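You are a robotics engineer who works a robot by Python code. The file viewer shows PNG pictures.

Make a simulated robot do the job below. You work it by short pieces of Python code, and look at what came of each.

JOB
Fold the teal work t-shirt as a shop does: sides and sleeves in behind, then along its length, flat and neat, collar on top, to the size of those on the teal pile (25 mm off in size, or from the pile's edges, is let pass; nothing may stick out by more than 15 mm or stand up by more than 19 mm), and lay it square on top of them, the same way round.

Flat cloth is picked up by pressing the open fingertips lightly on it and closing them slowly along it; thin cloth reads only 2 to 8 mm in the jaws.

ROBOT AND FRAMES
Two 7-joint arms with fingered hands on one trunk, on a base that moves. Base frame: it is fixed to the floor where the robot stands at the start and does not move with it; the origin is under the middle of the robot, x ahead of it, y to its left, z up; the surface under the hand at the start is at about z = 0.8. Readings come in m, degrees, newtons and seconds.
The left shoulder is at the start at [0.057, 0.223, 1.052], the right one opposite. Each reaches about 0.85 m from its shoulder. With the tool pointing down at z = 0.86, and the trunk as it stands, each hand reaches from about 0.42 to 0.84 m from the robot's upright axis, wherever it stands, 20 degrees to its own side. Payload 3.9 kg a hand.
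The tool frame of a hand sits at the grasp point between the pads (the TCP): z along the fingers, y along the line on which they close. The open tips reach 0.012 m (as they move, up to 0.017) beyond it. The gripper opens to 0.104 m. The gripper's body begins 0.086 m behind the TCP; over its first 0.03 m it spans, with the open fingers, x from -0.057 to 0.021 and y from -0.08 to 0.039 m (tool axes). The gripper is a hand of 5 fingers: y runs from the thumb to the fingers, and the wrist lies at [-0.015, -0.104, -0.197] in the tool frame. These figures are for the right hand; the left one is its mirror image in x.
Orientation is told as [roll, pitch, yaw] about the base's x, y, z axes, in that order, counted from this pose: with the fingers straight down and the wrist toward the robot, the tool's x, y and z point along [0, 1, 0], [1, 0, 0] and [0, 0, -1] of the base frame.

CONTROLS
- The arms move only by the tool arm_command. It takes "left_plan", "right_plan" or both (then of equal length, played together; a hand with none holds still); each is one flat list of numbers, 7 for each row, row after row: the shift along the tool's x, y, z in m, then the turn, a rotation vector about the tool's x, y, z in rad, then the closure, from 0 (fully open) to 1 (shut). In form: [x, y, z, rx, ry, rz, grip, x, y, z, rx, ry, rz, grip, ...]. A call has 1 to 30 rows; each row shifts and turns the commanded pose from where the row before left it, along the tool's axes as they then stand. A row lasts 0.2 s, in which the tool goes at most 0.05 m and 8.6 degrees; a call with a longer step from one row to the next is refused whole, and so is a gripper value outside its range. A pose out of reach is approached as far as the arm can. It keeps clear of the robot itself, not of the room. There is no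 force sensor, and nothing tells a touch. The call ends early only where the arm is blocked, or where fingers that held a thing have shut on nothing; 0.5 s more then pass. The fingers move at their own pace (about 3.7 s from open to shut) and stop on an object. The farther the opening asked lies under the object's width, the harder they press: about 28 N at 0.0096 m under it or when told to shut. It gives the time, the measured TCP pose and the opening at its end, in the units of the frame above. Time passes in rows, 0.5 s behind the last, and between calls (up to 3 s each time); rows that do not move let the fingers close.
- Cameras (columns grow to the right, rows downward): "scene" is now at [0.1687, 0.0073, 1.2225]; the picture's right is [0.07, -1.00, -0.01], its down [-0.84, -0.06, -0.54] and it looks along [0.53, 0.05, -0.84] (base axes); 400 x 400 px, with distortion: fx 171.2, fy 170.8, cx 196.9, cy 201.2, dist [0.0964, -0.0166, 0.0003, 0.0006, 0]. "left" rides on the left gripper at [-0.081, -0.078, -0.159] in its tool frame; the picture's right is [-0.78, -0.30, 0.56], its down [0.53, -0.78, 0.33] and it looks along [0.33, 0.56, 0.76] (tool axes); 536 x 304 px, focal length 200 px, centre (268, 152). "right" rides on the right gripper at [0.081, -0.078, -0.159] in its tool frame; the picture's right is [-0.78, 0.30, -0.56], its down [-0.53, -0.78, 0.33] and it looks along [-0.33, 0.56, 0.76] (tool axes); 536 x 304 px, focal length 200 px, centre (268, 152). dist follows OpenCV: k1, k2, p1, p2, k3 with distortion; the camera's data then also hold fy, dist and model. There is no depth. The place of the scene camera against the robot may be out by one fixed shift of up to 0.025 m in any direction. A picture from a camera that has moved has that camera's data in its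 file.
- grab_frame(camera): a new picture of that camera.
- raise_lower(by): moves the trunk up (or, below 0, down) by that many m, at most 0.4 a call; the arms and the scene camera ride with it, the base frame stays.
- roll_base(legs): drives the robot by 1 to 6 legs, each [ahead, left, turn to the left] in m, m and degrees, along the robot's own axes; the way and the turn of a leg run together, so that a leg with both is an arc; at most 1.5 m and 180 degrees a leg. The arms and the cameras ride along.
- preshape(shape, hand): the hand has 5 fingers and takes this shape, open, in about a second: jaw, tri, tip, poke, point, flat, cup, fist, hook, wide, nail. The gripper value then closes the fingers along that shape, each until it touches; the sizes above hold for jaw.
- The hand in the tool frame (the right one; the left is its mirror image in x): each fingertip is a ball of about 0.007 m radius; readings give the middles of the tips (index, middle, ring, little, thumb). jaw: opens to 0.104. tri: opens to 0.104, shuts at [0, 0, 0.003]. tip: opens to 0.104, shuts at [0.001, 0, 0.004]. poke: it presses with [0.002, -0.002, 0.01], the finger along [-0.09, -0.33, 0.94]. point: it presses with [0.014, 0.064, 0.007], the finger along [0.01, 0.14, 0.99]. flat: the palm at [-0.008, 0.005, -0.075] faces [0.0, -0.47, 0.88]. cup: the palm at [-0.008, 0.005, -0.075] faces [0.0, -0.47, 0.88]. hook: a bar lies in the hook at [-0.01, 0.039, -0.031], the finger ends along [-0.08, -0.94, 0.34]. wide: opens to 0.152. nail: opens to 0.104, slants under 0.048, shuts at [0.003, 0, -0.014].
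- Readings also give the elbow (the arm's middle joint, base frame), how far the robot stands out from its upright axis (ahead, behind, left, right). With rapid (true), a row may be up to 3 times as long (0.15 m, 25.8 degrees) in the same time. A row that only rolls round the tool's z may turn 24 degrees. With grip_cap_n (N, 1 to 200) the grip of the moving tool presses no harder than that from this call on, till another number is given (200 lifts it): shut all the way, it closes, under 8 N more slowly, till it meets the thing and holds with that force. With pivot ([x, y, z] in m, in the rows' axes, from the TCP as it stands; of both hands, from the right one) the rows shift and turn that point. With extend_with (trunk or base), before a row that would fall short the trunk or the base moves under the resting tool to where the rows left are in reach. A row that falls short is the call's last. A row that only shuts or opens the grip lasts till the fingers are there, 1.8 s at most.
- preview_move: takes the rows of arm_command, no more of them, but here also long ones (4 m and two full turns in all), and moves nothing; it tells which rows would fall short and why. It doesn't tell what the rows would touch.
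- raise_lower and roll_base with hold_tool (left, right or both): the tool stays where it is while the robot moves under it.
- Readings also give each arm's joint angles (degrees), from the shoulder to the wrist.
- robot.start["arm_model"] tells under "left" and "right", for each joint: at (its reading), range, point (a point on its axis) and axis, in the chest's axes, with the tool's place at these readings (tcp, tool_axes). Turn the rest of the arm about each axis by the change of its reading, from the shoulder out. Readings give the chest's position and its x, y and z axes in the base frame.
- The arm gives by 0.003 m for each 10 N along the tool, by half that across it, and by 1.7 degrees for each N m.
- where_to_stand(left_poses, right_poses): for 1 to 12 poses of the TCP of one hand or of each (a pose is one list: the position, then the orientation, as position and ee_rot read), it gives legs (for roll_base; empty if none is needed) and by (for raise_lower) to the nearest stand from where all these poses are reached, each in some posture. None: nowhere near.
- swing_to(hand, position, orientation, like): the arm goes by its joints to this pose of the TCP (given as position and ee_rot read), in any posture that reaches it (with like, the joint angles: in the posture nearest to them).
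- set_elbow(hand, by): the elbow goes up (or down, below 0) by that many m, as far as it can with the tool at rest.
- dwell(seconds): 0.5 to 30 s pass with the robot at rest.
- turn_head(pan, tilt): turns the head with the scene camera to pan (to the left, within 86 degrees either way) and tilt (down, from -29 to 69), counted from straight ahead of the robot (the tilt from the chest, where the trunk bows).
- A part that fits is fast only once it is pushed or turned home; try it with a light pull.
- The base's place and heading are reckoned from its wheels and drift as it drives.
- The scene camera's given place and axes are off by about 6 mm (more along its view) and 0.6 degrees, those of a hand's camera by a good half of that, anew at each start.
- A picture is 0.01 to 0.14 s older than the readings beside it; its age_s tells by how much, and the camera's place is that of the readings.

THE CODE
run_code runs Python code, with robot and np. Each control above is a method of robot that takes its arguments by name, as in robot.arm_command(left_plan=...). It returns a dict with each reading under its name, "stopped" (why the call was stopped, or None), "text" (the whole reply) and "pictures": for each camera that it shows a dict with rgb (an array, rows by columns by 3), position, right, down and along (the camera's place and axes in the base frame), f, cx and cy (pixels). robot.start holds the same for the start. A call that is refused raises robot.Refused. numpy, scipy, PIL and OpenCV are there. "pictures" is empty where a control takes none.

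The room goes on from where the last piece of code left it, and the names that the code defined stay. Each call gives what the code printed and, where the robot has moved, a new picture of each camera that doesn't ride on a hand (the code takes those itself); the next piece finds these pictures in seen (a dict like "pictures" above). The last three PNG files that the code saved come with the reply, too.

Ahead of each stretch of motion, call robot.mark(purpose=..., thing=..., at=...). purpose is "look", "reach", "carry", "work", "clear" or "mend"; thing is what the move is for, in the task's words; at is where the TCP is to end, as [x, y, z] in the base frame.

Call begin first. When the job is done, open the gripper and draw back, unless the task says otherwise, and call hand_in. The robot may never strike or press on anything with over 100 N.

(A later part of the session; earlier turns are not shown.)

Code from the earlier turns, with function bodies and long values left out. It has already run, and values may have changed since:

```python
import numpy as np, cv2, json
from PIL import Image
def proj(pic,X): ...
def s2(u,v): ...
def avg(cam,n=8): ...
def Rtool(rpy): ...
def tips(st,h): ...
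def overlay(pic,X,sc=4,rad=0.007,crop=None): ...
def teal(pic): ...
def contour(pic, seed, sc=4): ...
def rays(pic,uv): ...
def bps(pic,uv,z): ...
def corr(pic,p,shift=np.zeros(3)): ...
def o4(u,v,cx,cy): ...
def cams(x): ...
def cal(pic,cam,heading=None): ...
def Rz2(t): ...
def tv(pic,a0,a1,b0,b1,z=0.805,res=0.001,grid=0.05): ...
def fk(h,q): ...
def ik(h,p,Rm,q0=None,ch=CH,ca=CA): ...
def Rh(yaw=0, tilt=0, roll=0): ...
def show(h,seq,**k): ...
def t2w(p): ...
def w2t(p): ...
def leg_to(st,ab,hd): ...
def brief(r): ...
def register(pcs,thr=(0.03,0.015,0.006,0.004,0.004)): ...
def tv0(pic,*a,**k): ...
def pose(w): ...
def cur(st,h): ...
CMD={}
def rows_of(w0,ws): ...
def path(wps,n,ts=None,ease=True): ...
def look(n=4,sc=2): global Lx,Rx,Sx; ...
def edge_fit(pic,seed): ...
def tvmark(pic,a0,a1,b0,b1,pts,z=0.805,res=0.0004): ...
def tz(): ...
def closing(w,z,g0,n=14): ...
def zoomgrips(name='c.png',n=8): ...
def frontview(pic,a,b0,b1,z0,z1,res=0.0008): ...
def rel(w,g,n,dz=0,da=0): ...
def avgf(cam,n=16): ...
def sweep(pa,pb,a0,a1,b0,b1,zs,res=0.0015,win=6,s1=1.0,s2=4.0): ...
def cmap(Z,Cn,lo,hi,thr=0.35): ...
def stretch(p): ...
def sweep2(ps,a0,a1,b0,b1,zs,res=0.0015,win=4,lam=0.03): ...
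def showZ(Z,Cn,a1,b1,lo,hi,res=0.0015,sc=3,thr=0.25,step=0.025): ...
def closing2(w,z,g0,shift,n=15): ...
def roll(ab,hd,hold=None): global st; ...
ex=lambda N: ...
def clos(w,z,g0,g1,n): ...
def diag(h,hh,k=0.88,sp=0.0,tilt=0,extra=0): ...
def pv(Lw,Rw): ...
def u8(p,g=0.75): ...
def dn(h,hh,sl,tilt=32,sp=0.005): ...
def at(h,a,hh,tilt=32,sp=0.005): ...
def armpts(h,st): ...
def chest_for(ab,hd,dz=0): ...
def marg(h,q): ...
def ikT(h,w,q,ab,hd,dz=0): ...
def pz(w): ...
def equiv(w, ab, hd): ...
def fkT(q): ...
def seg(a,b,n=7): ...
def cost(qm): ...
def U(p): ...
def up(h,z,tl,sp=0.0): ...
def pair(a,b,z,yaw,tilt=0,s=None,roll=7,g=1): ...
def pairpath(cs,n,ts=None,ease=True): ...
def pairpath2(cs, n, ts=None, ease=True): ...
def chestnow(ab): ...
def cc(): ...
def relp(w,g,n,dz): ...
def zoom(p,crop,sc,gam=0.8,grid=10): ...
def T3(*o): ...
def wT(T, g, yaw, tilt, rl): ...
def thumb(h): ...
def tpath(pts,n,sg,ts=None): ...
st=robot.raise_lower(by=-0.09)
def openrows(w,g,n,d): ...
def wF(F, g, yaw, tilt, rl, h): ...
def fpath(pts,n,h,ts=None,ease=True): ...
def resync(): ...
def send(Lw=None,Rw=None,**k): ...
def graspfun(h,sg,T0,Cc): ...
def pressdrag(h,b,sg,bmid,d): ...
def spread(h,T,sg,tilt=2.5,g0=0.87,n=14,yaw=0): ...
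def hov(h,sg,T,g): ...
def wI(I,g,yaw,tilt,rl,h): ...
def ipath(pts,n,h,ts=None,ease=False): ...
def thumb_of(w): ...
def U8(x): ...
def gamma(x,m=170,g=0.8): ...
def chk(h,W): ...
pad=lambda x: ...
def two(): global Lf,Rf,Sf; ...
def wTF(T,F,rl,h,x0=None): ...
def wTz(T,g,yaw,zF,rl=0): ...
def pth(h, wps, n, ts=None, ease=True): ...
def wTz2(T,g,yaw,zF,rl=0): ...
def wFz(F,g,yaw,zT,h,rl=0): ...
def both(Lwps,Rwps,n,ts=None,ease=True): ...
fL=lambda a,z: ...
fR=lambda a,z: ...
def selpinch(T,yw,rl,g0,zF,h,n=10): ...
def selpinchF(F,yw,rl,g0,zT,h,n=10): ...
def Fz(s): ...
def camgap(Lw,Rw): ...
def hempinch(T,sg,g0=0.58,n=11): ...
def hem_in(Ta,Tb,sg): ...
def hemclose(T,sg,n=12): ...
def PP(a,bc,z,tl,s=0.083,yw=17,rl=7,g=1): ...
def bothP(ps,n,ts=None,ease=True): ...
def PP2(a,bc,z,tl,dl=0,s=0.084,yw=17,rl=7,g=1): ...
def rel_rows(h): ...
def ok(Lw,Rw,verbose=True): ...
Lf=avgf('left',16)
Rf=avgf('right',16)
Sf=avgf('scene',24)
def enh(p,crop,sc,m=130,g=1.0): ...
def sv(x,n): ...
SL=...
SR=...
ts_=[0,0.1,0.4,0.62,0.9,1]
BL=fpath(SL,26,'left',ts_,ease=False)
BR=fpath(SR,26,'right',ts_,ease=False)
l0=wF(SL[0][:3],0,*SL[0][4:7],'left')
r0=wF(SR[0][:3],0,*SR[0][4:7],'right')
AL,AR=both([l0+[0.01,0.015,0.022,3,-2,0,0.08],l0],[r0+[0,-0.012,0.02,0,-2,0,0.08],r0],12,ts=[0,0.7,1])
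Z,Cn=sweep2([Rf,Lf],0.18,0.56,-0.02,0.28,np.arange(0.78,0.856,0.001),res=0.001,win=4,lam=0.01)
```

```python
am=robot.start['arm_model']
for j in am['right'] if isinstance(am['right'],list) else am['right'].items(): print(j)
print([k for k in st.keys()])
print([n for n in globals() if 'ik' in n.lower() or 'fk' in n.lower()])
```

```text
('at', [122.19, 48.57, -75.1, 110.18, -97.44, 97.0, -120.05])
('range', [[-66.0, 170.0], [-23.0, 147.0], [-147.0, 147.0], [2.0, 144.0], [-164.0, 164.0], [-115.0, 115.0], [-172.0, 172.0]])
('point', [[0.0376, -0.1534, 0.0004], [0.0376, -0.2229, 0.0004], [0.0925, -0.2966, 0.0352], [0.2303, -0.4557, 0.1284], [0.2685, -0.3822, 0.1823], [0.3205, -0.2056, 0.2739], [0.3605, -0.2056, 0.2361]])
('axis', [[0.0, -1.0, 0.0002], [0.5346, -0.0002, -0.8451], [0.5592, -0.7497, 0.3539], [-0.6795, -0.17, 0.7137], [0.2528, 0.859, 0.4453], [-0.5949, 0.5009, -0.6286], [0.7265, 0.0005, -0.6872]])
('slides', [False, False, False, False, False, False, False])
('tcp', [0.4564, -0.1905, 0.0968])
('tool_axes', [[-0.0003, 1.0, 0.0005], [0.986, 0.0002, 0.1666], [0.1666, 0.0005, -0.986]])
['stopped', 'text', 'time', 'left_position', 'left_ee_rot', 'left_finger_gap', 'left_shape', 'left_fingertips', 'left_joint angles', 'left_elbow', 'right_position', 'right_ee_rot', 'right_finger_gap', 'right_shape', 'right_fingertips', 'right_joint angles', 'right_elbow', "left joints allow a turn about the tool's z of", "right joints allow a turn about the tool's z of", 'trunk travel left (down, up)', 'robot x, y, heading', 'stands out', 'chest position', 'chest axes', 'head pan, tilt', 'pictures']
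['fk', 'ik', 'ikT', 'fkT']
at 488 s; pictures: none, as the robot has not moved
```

```python
q0=np.array(st['right_joint angles'],float)
for dz in(0,0.1,0.2):
    print('dz',dz)
    for z in(0.865,0.95,1.12):
        row=[]
        for ra in(0.42,0.46,0.50,0.545,0.60,0.66):
            q=q0.copy(); good=[]
            for tl in range(0,-70,-10):
                q,e,el=ikT('right',[ra,-0.085,z,0,tl,14],q,[0,0],0,dz)
                if e<1.5: good.append(tl)
                else: break
            row.append(f'{ra}:{min(good) if good else None}')
        print(' z',z,row)
```

```text
dz 0
 z 0.865 ['0.42:-60', '0.46:-60', '0.5:-60', '0.545:-60', '0.6:-50', '0.66:-30']
 z 0.95 ['0.42:-60', '0.46:-60', '0.5:-60', '0.545:-60', '0.6:-50', '0.66:-30']
 z 1.12 ['0.42:-60', '0.46:-60', '0.5:-60', '0.545:-50', '0.6:-30', '0.66:-10']
dz 0.1
 z 0.865 ['0.42:-60', '0.46:-60', '0.5:-60', '0.545:-60', '0.6:-50', '0.66:-30']
 z 0.95 ['0.42:-60', '0.46:-60', '0.5:-60', '0.545:-60', '0.6:-50', '0.66:-30']
 z 1.12 ['0.42:-60', '0.46:-60', '0.5:-60', '0.545:-60', '0.6:-40', '0.66:-20']
dz 0.2
 z 0.865 ['0.42:-60', '0.46:-60', '0.5:-60', '0.545:-50', '0.6:-40', '0.66:-20']
 z 0.95 ['0.42:-60', '0.46:-60', '0.5:-60', '0.545:-60', '0.6:-50', '0.66:-30']
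 z 1.12 ['0.42:-60', '0.46:-60', '0.5:-60', '0.545:-60', '0.6:-50', '0.66:-30']
at 488 s; pictures: none, as the robot has not moved
```

```python
A0=-0.267; BC=0.128
def PQ(a,bc,z,tl,s=0.085,rl=14,g=1,yw=0,dl=0): return [a+dl,bc+s,z,-yw,tl,-rl,g],[a,bc-s,z,yw,tl,rl,g]
def prev(ps,n):
    L_=path([CMD['left']]+[p[0] for p in ps],n,np.linspace(0,1,len(ps)+1),False); R_=path([CMD['right']]+[p[1] for p in ps],n,np.linspace(0,1,len(ps)+1),False)
    return camgap(L_,R_),pv(L_,R_)
print('grasp',prev([PQ(0.17,BC,0.83,25,g=0.3),PQ(0.21,BC,0.80,55,g=0.3),PQ(0.26,BC,0.83,55,g=0.5),PQ(0.33,BC,1.0,25),PQ(0.36,BC,1.15,0),PQ(A0+0.46,BC,1.15,0),PQ(A0+0.46,BC,1.11,0),PQ(A0+0.52,BC,1.0,-25),PQ(A0+0.56,BC,0.88,-55)],27))
for tl in(-40,-50,-60,-70):
  for ra in(0.52,0.56,0.60):
    print(tl,ra,prev([PQ(A0+0.47,BC,1.0,-20),PQ(A0+ra,BC,0.88,tl)],10))
```

```text
grasp (np.float64(0.09), 'every row is in reach')
-40 0.52 (np.float64(0.09), 'every row is in reach')
-40 0.56 (np.float64(0.09), 'every row is in reach')
-40 0.6 (np.float64(0.09), 'every row is in reach')
-50 0.52 (np.float64(0.09), 'every row is in reach')
-50 0.56 (np.float64(0.09), 'every row is in reach')
-50 0.6 (np.float64(0.09), 'every row is in reach')
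-60 0.52 (np.float64(0.09), 'every row is in reach')
-60 0.56 (np.float64(0.09), 'every row is in reach')
-60 0.6 (np.float64(0.09), 'left hand would fall short: row 10 (row 10: the arm is stretched; short by 0.022 m and 4.0 degrees; the last pose is in reach with the trunk moved by -0.1 m; with extend_with the robot looks for a place from which the rows are in reach)\nright hand would fall short: row 10 (row 10: the arm is stretched; short by 0.023 m and 5.0 degrees; the last pose is in reach with the trunk moved by -0.1 m; with extend_with the robot looks for a place from which the rows are in reach)')
-70 0.52 (np.float64(0.09), 'every row is in reach')
-70 0.56 (np.float64(0.09), 'left hand would fall short: row 10 (row 10: joint 6 at its end (1 is at the shoulder); short by 0.016 m and 4.0 degrees; the last pose is in reach with the trunk moved by -0.05 m; with extend_with the robot looks for a place from which the rows are in reach)\nright hand would fall short: row 10 (row 10: joint 6 at its end (1 is at the shoulder); short by 0.015 m and 4.0 degrees; the last pose is in reach with the trunk moved by -0.05 m; with extend_with the robot looks for a place from which the rows are in reach)')
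-70 0.6 (np.float64(0.09), 'left hand would fall short: row 10 (row 10: joint 6 at its end (1 is at the shoulder); short by 0.043 m and 11.0 degrees; no clear posture reaches the last pose from here; it does with the base 0.1 m ahead and 0.0 to the left and the trunk moved by -0.15; with extend_with the robot looks for a place from which the rows are in reach)\nright hand would fall short: row 10 (row 10: the arm is stretched; short by 0.044 m and 11.0 degrees; no clear posture reaches the last pose from here; it does with the base 0.1 m ahead and 0.0 to the left and the trunk moved by -0.15; it does with the tool turned by [-3.0, -20.0, -22.0] degrees about the base axes; with extend_with the robot looks for a place from which the rows are in reach)')
at 488 s; pictures: scene
```

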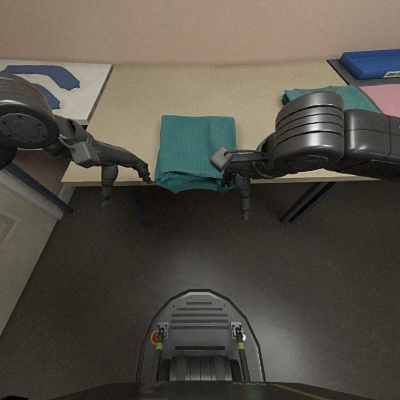

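```python
print('neckL',T3((Lf,290.7,111),(Rf,189.5,69)))
print('neckR',T3((Lf,330,18),(Rf,265.5,151.5)))
print('shL',T3((Lf,262.5,134.5),(Rf,167,9)))
print('hemL corner',T3((Lf,266,123.5),(Rf,178,21)))
print('neckL S',T3((Sf,175.3,193.5),(Rf,189.5,69)),'neckR S',T3((Sf,223,194),(Rf,265.5,151.5)))
sv(tv(Lf,0.15,0.58,-0.05,0.35,z=0.80,res=0.0005,grid=0.025),'l.png'); sv(tv(Rf,0.15,0.58,-0.05,0.35,z=0.80,res=0.0005,grid=0.025),'r.png')
```

```text
neckL (array([0.206 , 0.2026, 0.7766]), [array([-0.3, -0.1]), array([-0.3,  0.2])])
neckR (array([0.2034, 0.0501, 0.7775]), [array([0., 0.]), array([ 0., -0.])])
shL (array([0.2157, 0.254 , 0.8154]), [array([-2.4, -1.1]), array([-2.2,  2.1])])
hemL corner (array([0.2173, 0.2384, 0.8141]), [array([-2. , -0.9]), array([-1.7,  1.7])])
neckL S (array([0.2014, 0.1985, 0.7873]), [array([0., 0.]), array([ 0. , -0.1])]) neckR S (array([0.1974, 0.0517, 0.7902]), [array([-0.2,  0. ]), array([0.4, 0.3])])
Traceback (most recent call last):
  File "code200", line 6, in <module>
    sv(tv(Lf,0.15,0.58,-0.05,0.35,z=0.80,res=0.0005,grid=0.025),'l.png'); sv(tv(Rf,0.15,0.58,-0.05,0.35,z=0.80,res=0.0005,grid=0.025),'r.png')
    ~~^^^^^^^^^^^^^^^^^^^^^^^^^^^^^^^^^^^^^^^^^^^^^^^^^^^^^^^^^^^^^^^^^^
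  File "code187", line 2, in sv
    (x if isinstance(x,Image.Image) else Image.fromarray(x)).save(n)
                                         ~~~~~~~~~~~~~~~^^^
TypeError: Cannot handle this data type: (1, 1, 3), <f4
at 488 s; pictures: none, as the robot has not moved
```

```python
def sv(x,n):
    (x if isinstance(x,Image.Image) else Image.fromarray(np.clip(x,0,255).astype('u1'))).save(n)
sv(np.hstack([tv(Lf,0.15,0.58,-0.05,0.35,z=0.80,res=0.0005,grid=0.025),tv(Rf,0.15,0.58,-0.05,0.35,z=0.80,res=0.0005,grid=0.025)]),'l.png')
```

```text
at 488 s; pictures: l.png
```

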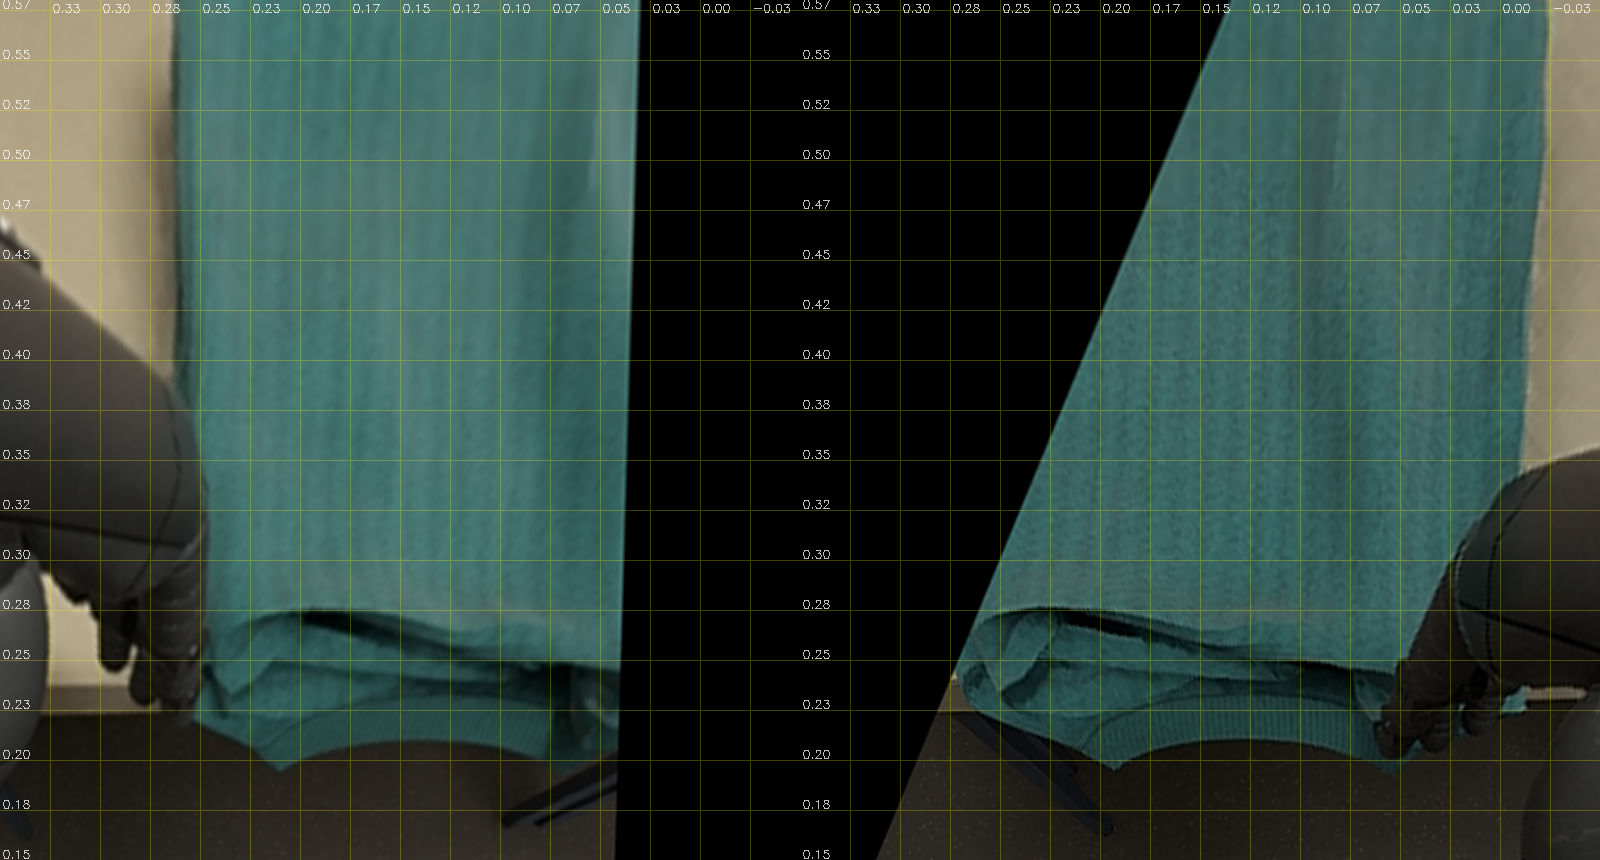

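```python
BC=0.126; SH=0.085
def F_of(w,h):
    sx=1 if h=='right' else -1
    return w[:3]+Rh(*w[3:6])@np.array([-0.0025*sx,0.059-0.052*w[6],0.004])
def TT(a,z,g,tl=55,rl=14,s=SH,bc=None,dl=0):
    bc=BC if bc is None else bc
    return wT([a+dl,bc+s,z],g,0,tl,-rl),wT([a,bc-s,z],g,0,tl,rl)
pl,pr=TT(0.178,0.757,0)
Ws={}
for h,p in(('left',pl),('right',pr)):
    c=CMD[h]; f0=F_of(c,h); f1=F_of(p,h); print(h,f0.round(3),f1.round(3))
    mid=np.r_[(f0+f1)/2+[-0.01,0,0.012],0,(c[3:6]+p[3:6])/2]
    Ws[h]=fpath([np.r_[f0,0,c[3:6]],mid,np.r_[f1,0,p[3:6]]],15,h,[0,0.5,1])
    print(np.array([thumb_of(w) for w in Ws[h][1::3]]).round(3).tolist())
if ok(Ws['left'],Ws['right']):
    robot.mark(purpose='reach',thing='teal work t-shirt (shoulder end of the folded packet)',at=t2w(TT(0.262,0.815,1)[1][:3]).tolist())
    send(Ws['left'],Ws['right'])
two()
sv(enh(Sf,(120,90,280,230),9),'s.png'); sv(enh(Lf,(100,0,536,304),4),'l.png'); sv(enh(Rf,(0,0,436,304),4),'r.png')
```

```text
left [0.2   0.272 0.85 ] [0.248 0.213 0.853]
[[0.105, 0.336, 0.869], [0.101, 0.31, 0.848], [0.112, 0.272, 0.816], [0.141, 0.236, 0.784], [0.172, 0.214, 0.761]]
right [0.185 0.055 0.85 ] [0.248 0.039 0.853]
[[0.072, 0.028, 0.871], [0.078, 0.031, 0.849], [0.1, 0.035, 0.817], [0.137, 0.039, 0.784], [0.171, 0.041, 0.761]]
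15 [(np.float64(0.0128), np.float64(6.78)), (np.float64(0.0114), np.float64(6.14))] 0.091 right hand would fall short: row 7, 8, 9 (row 7: joint 4 at its end (1 is at the shoulder); short by 0.007 m and 6.0 degrees; another posture of the arm reaches the last pose; with extend_with the robot looks for a place from which the rows are in reach)
at 488 s; pictures: scene, s.png, l.png, r.png
```

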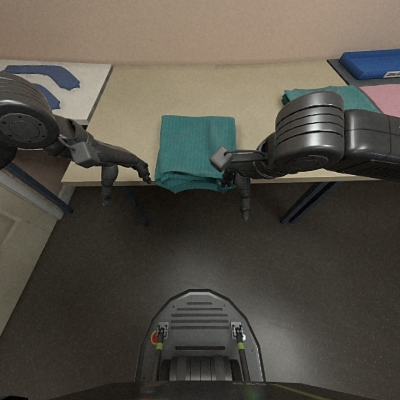

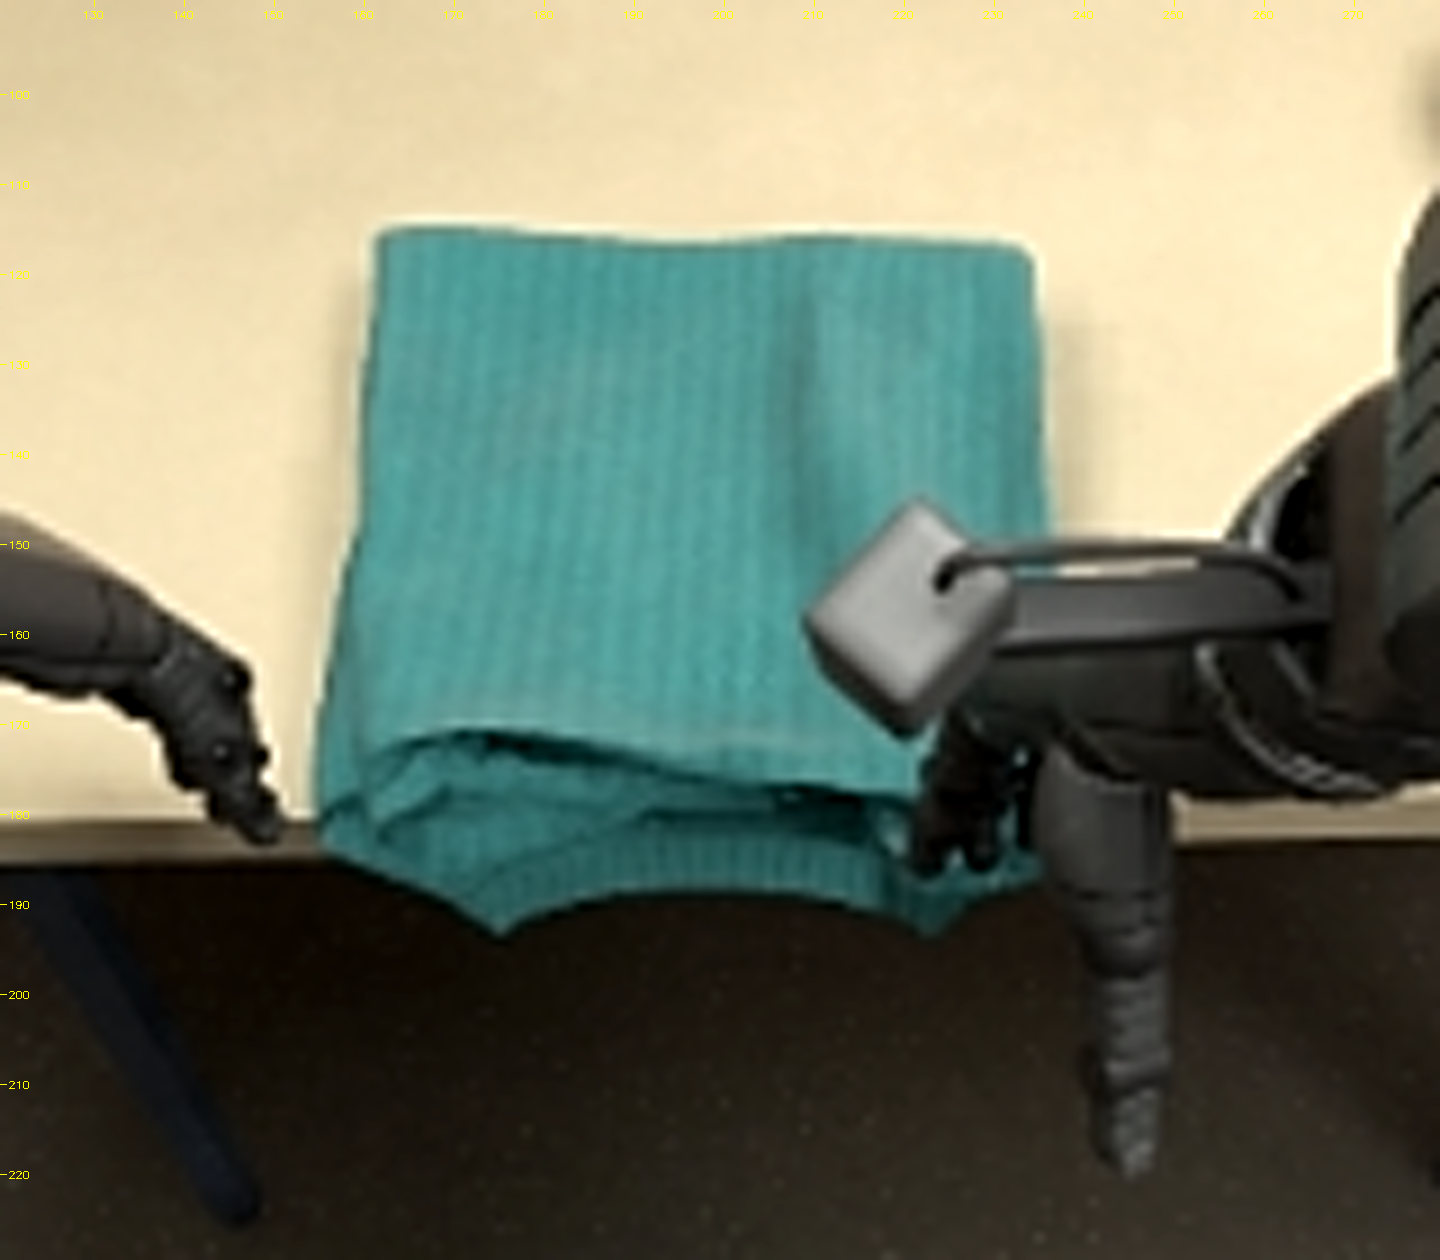

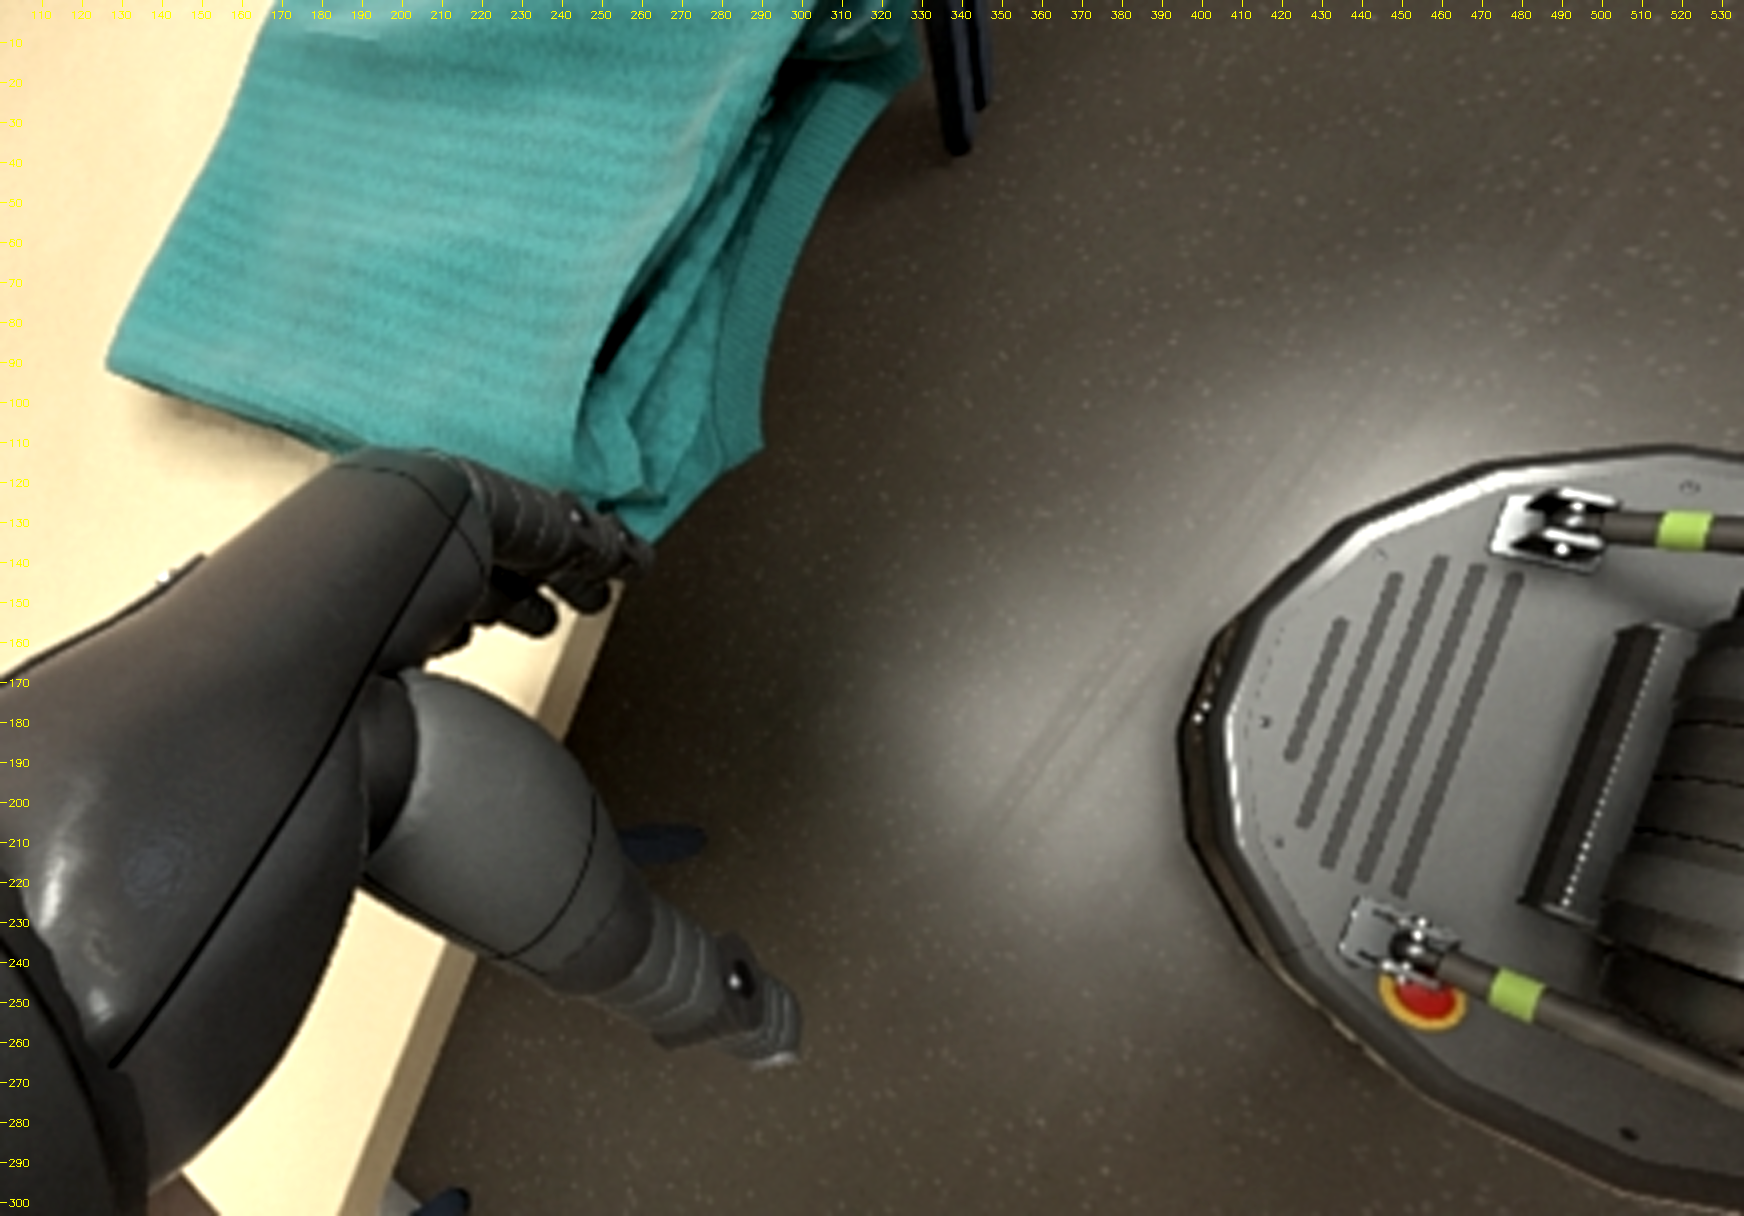

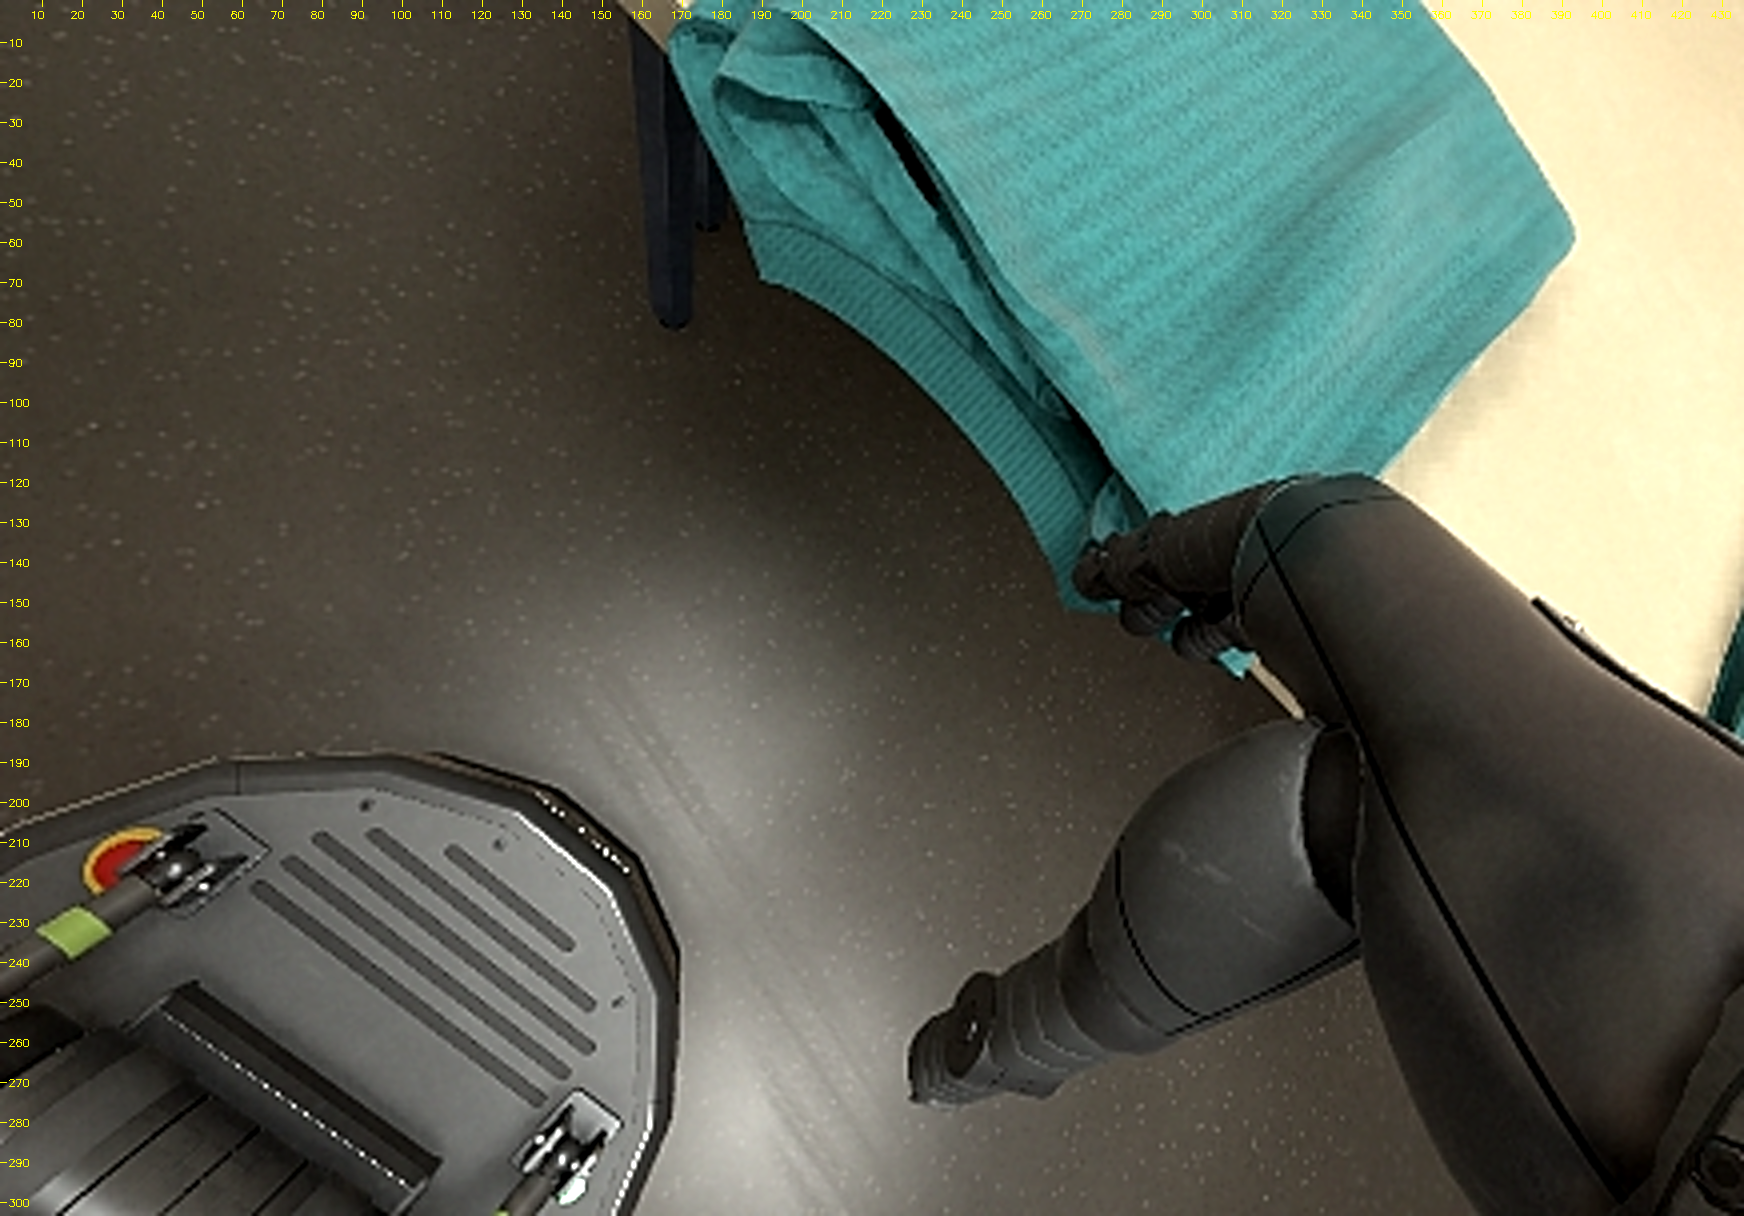

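```python
for fa in(0.25,0.265,0.28):
    Ws={}
    for h,p in(('left',pl),('right',pr)):
        c=CMD[h]; f0=F_of(c,h); f1=F_of(p,h)
        m1=np.r_[fa,0.5*(f0[1]+f1[1]),0.868,0,0.6*c[3:6]+0.4*p[3:6]]
        m2=np.r_[0.256,0.15*f0[1]+0.85*f1[1],0.857,0,0.22*c[3:6]+0.78*p[3:6]]
        Ws[h]=fpath([np.r_[f0,0,c[3:6]],m1,m2,np.r_[f1,0,p[3:6]]],16,h,[0,0.42,0.78,1])
    if ok(Ws['left'],Ws['right']):
        print(fa,np.array([thumb_of(w) for w in Ws['right'][1::2]]).round(3).tolist())
        robot.mark(purpose='reach',thing='teal work t-shirt (shoulder end of the folded packet)',at=t2w(TT(0.262,0.815,1)[1][:3]).tolist())
        send(Ws['left'],Ws['right']); break
two()
sv(enh(Sf,(120,90,280,230),9),'s.png'); sv(enh(Lf,(100,0,536,304),4),'l.png'); sv(enh(Rf,(0,0,436,304),4),'r.png')
```

```text
16 [(np.float64(0.0126), np.float64(6.74)), (np.float64(0.0114), np.float64(6.11))] 0.091 every row is in reach
0.25 [[0.087, 0.027, 0.875], [0.108, 0.028, 0.866], [0.128, 0.03, 0.851], [0.14, 0.033, 0.828], [0.153, 0.036, 0.8], [0.166, 0.039, 0.778], [0.174, 0.04, 0.764], [0.178, 0.041, 0.757]]
t 492.5 stopped None base [-0.2179, 0.1924, -16.9] chest [-0.2041, 0.1861, 1.0603]
  left [0.209  0.2114 0.8072] [-14.0, -55.0, np.float64(0.1)] gap 0.0987 q [12.0, 32.7, -43.4, 127.8, -53.0, -44.2, 80.1]
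  right [0.2103 0.0404 0.8075] [14.1, -55.0, np.float64(-0.1)] gap 0.0987 q [53.3, 45.0, -91.2, 127.3, -51.2, -74.7, 105.3]
at 493 s; pictures: scene, s.png, l.png, r.png
```

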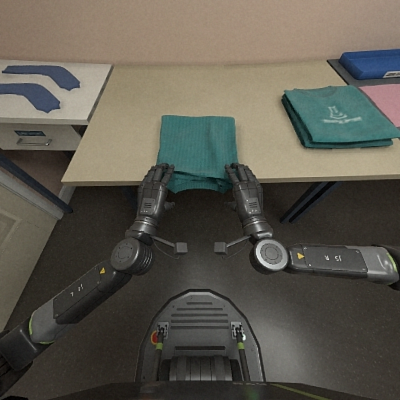

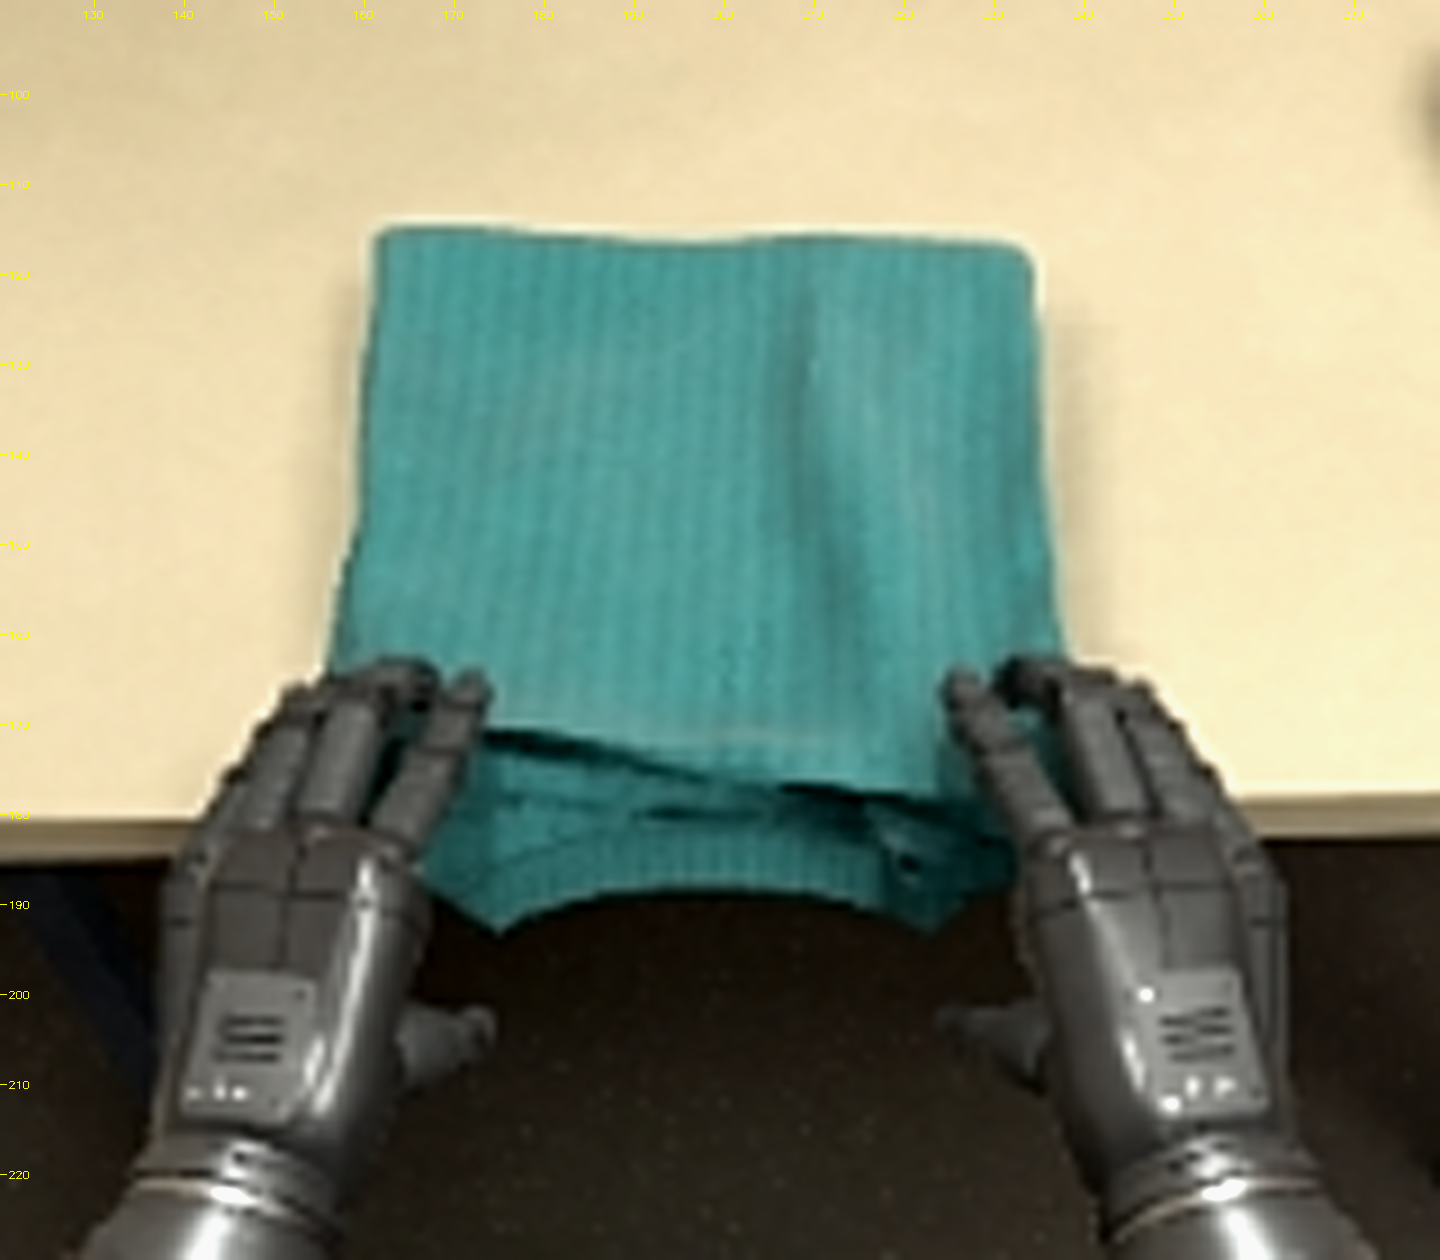

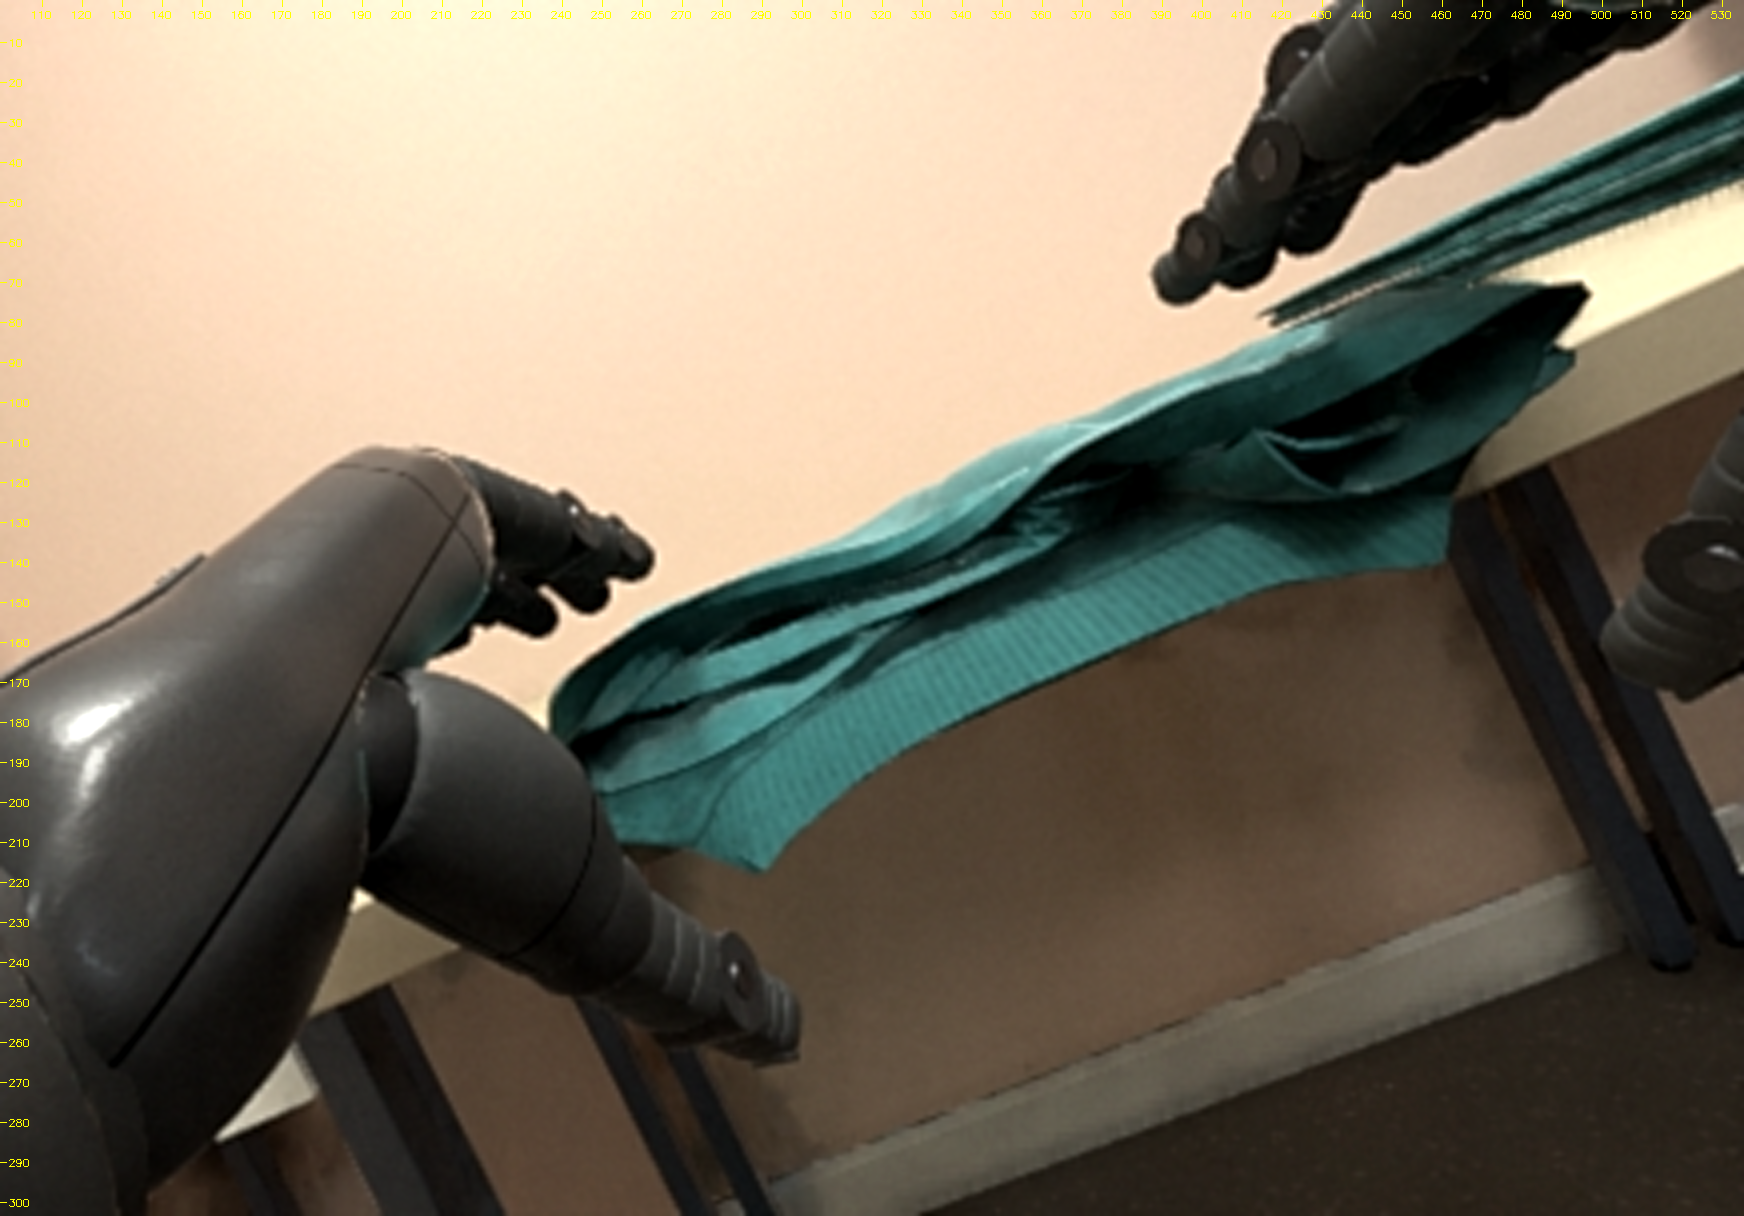

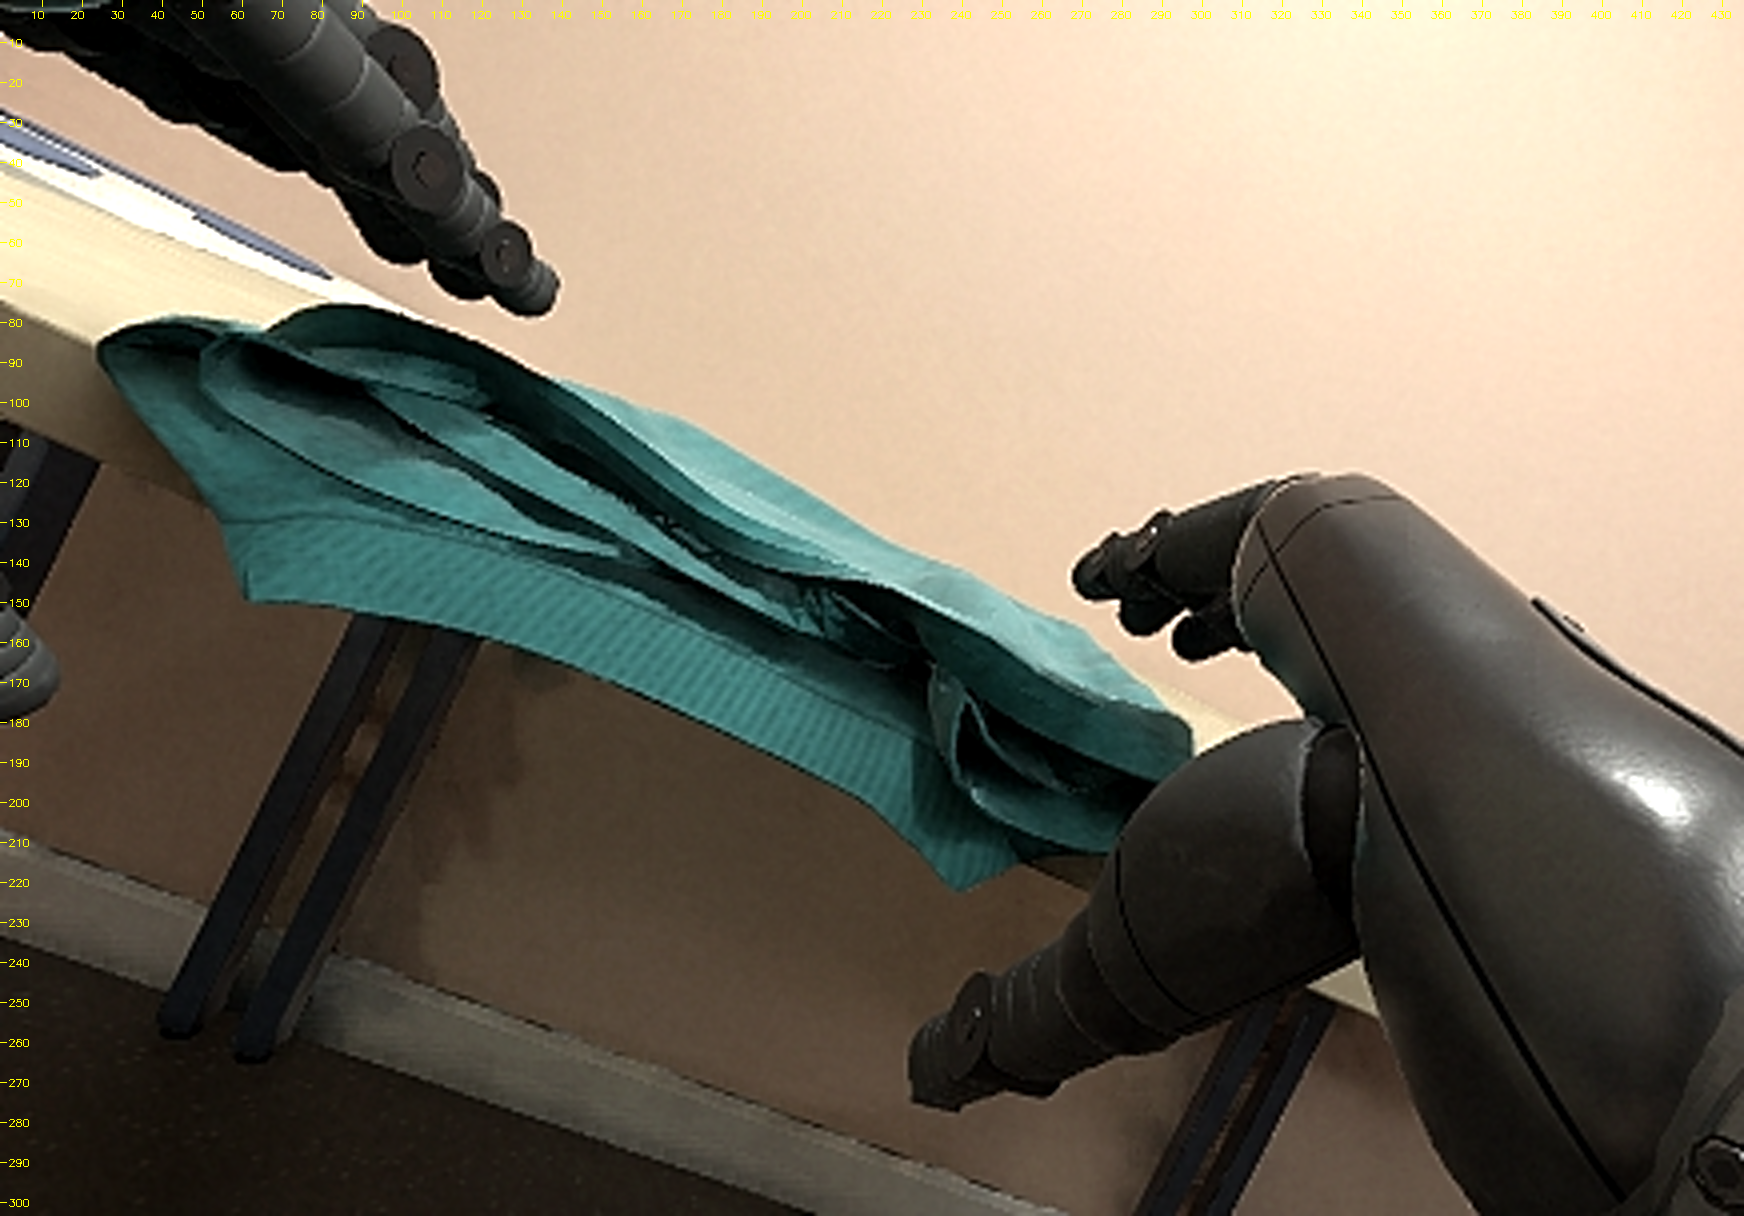

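```python
def fv(pic,a,b0,b1,z0,z1,res=0.0002,grid=0.01,m=150,g=0.7):
    bs=np.arange(b1,b0,-res); zz=np.arange(z1,z0,-res); B_,Z_=np.meshgrid(bs,zz)
    X=t2w(np.stack([np.full_like(B_,a),B_,Z_],-1).reshape(-1,3)); uv,d=proj(pic,X); uv=uv.reshape(*B_.shape,2).astype('f')
    im=cv2.remap(np.asarray(pic['rgb'],'f'),uv[...,0],uv[...,1],cv2.INTER_CUBIC)
    im=(255*np.clip(im/m,0,1)**g).astype('u1').copy()
    for z in np.arange(np.ceil(z0/grid)*grid,z1,grid):
        y=int((z1-z)/res); im[y,::6]=(255,255,0); cv2.putText(im,f'{z:.2f}',(0,y),0,0.4,(255,255,255),1)
    for b in np.arange(np.ceil(b0/0.02)*0.02,b1,0.02):
        x=int((b1-b)/res); im[::6,min(x,im.shape[1]-1)]=(255,255,0); cv2.putText(im,f'{b:.2f}',(x-14,12),0,0.4,(0,0,0),1)
    return im
print(w2t(Lf['position']),w2t(Rf['position']))
sv(np.vstack([fv(p,0.23,-0.04,0.29,0.765,0.86) for p in(Lf,Rf)]),'f.png')
print('neckL',T3((Lf,290,217),(Rf,62,149.5)),'neckR',T3((Lf,462,140.5),(Rf,240,222)))
```

```text
[0.02356048 0.17044745 0.84191578] [0.03007836 0.07869155 0.84633684]
neckL (array([0.2128, 0.2049, 0.7718]), [array([0.5, 1. ]), array([ 0.8, -1.1])]) neckR (array([0.2037, 0.0478, 0.7776]), [array([-0. , -0.1]), array([-0. ,  0.1])])
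at 493 s; pictures: f.png
```

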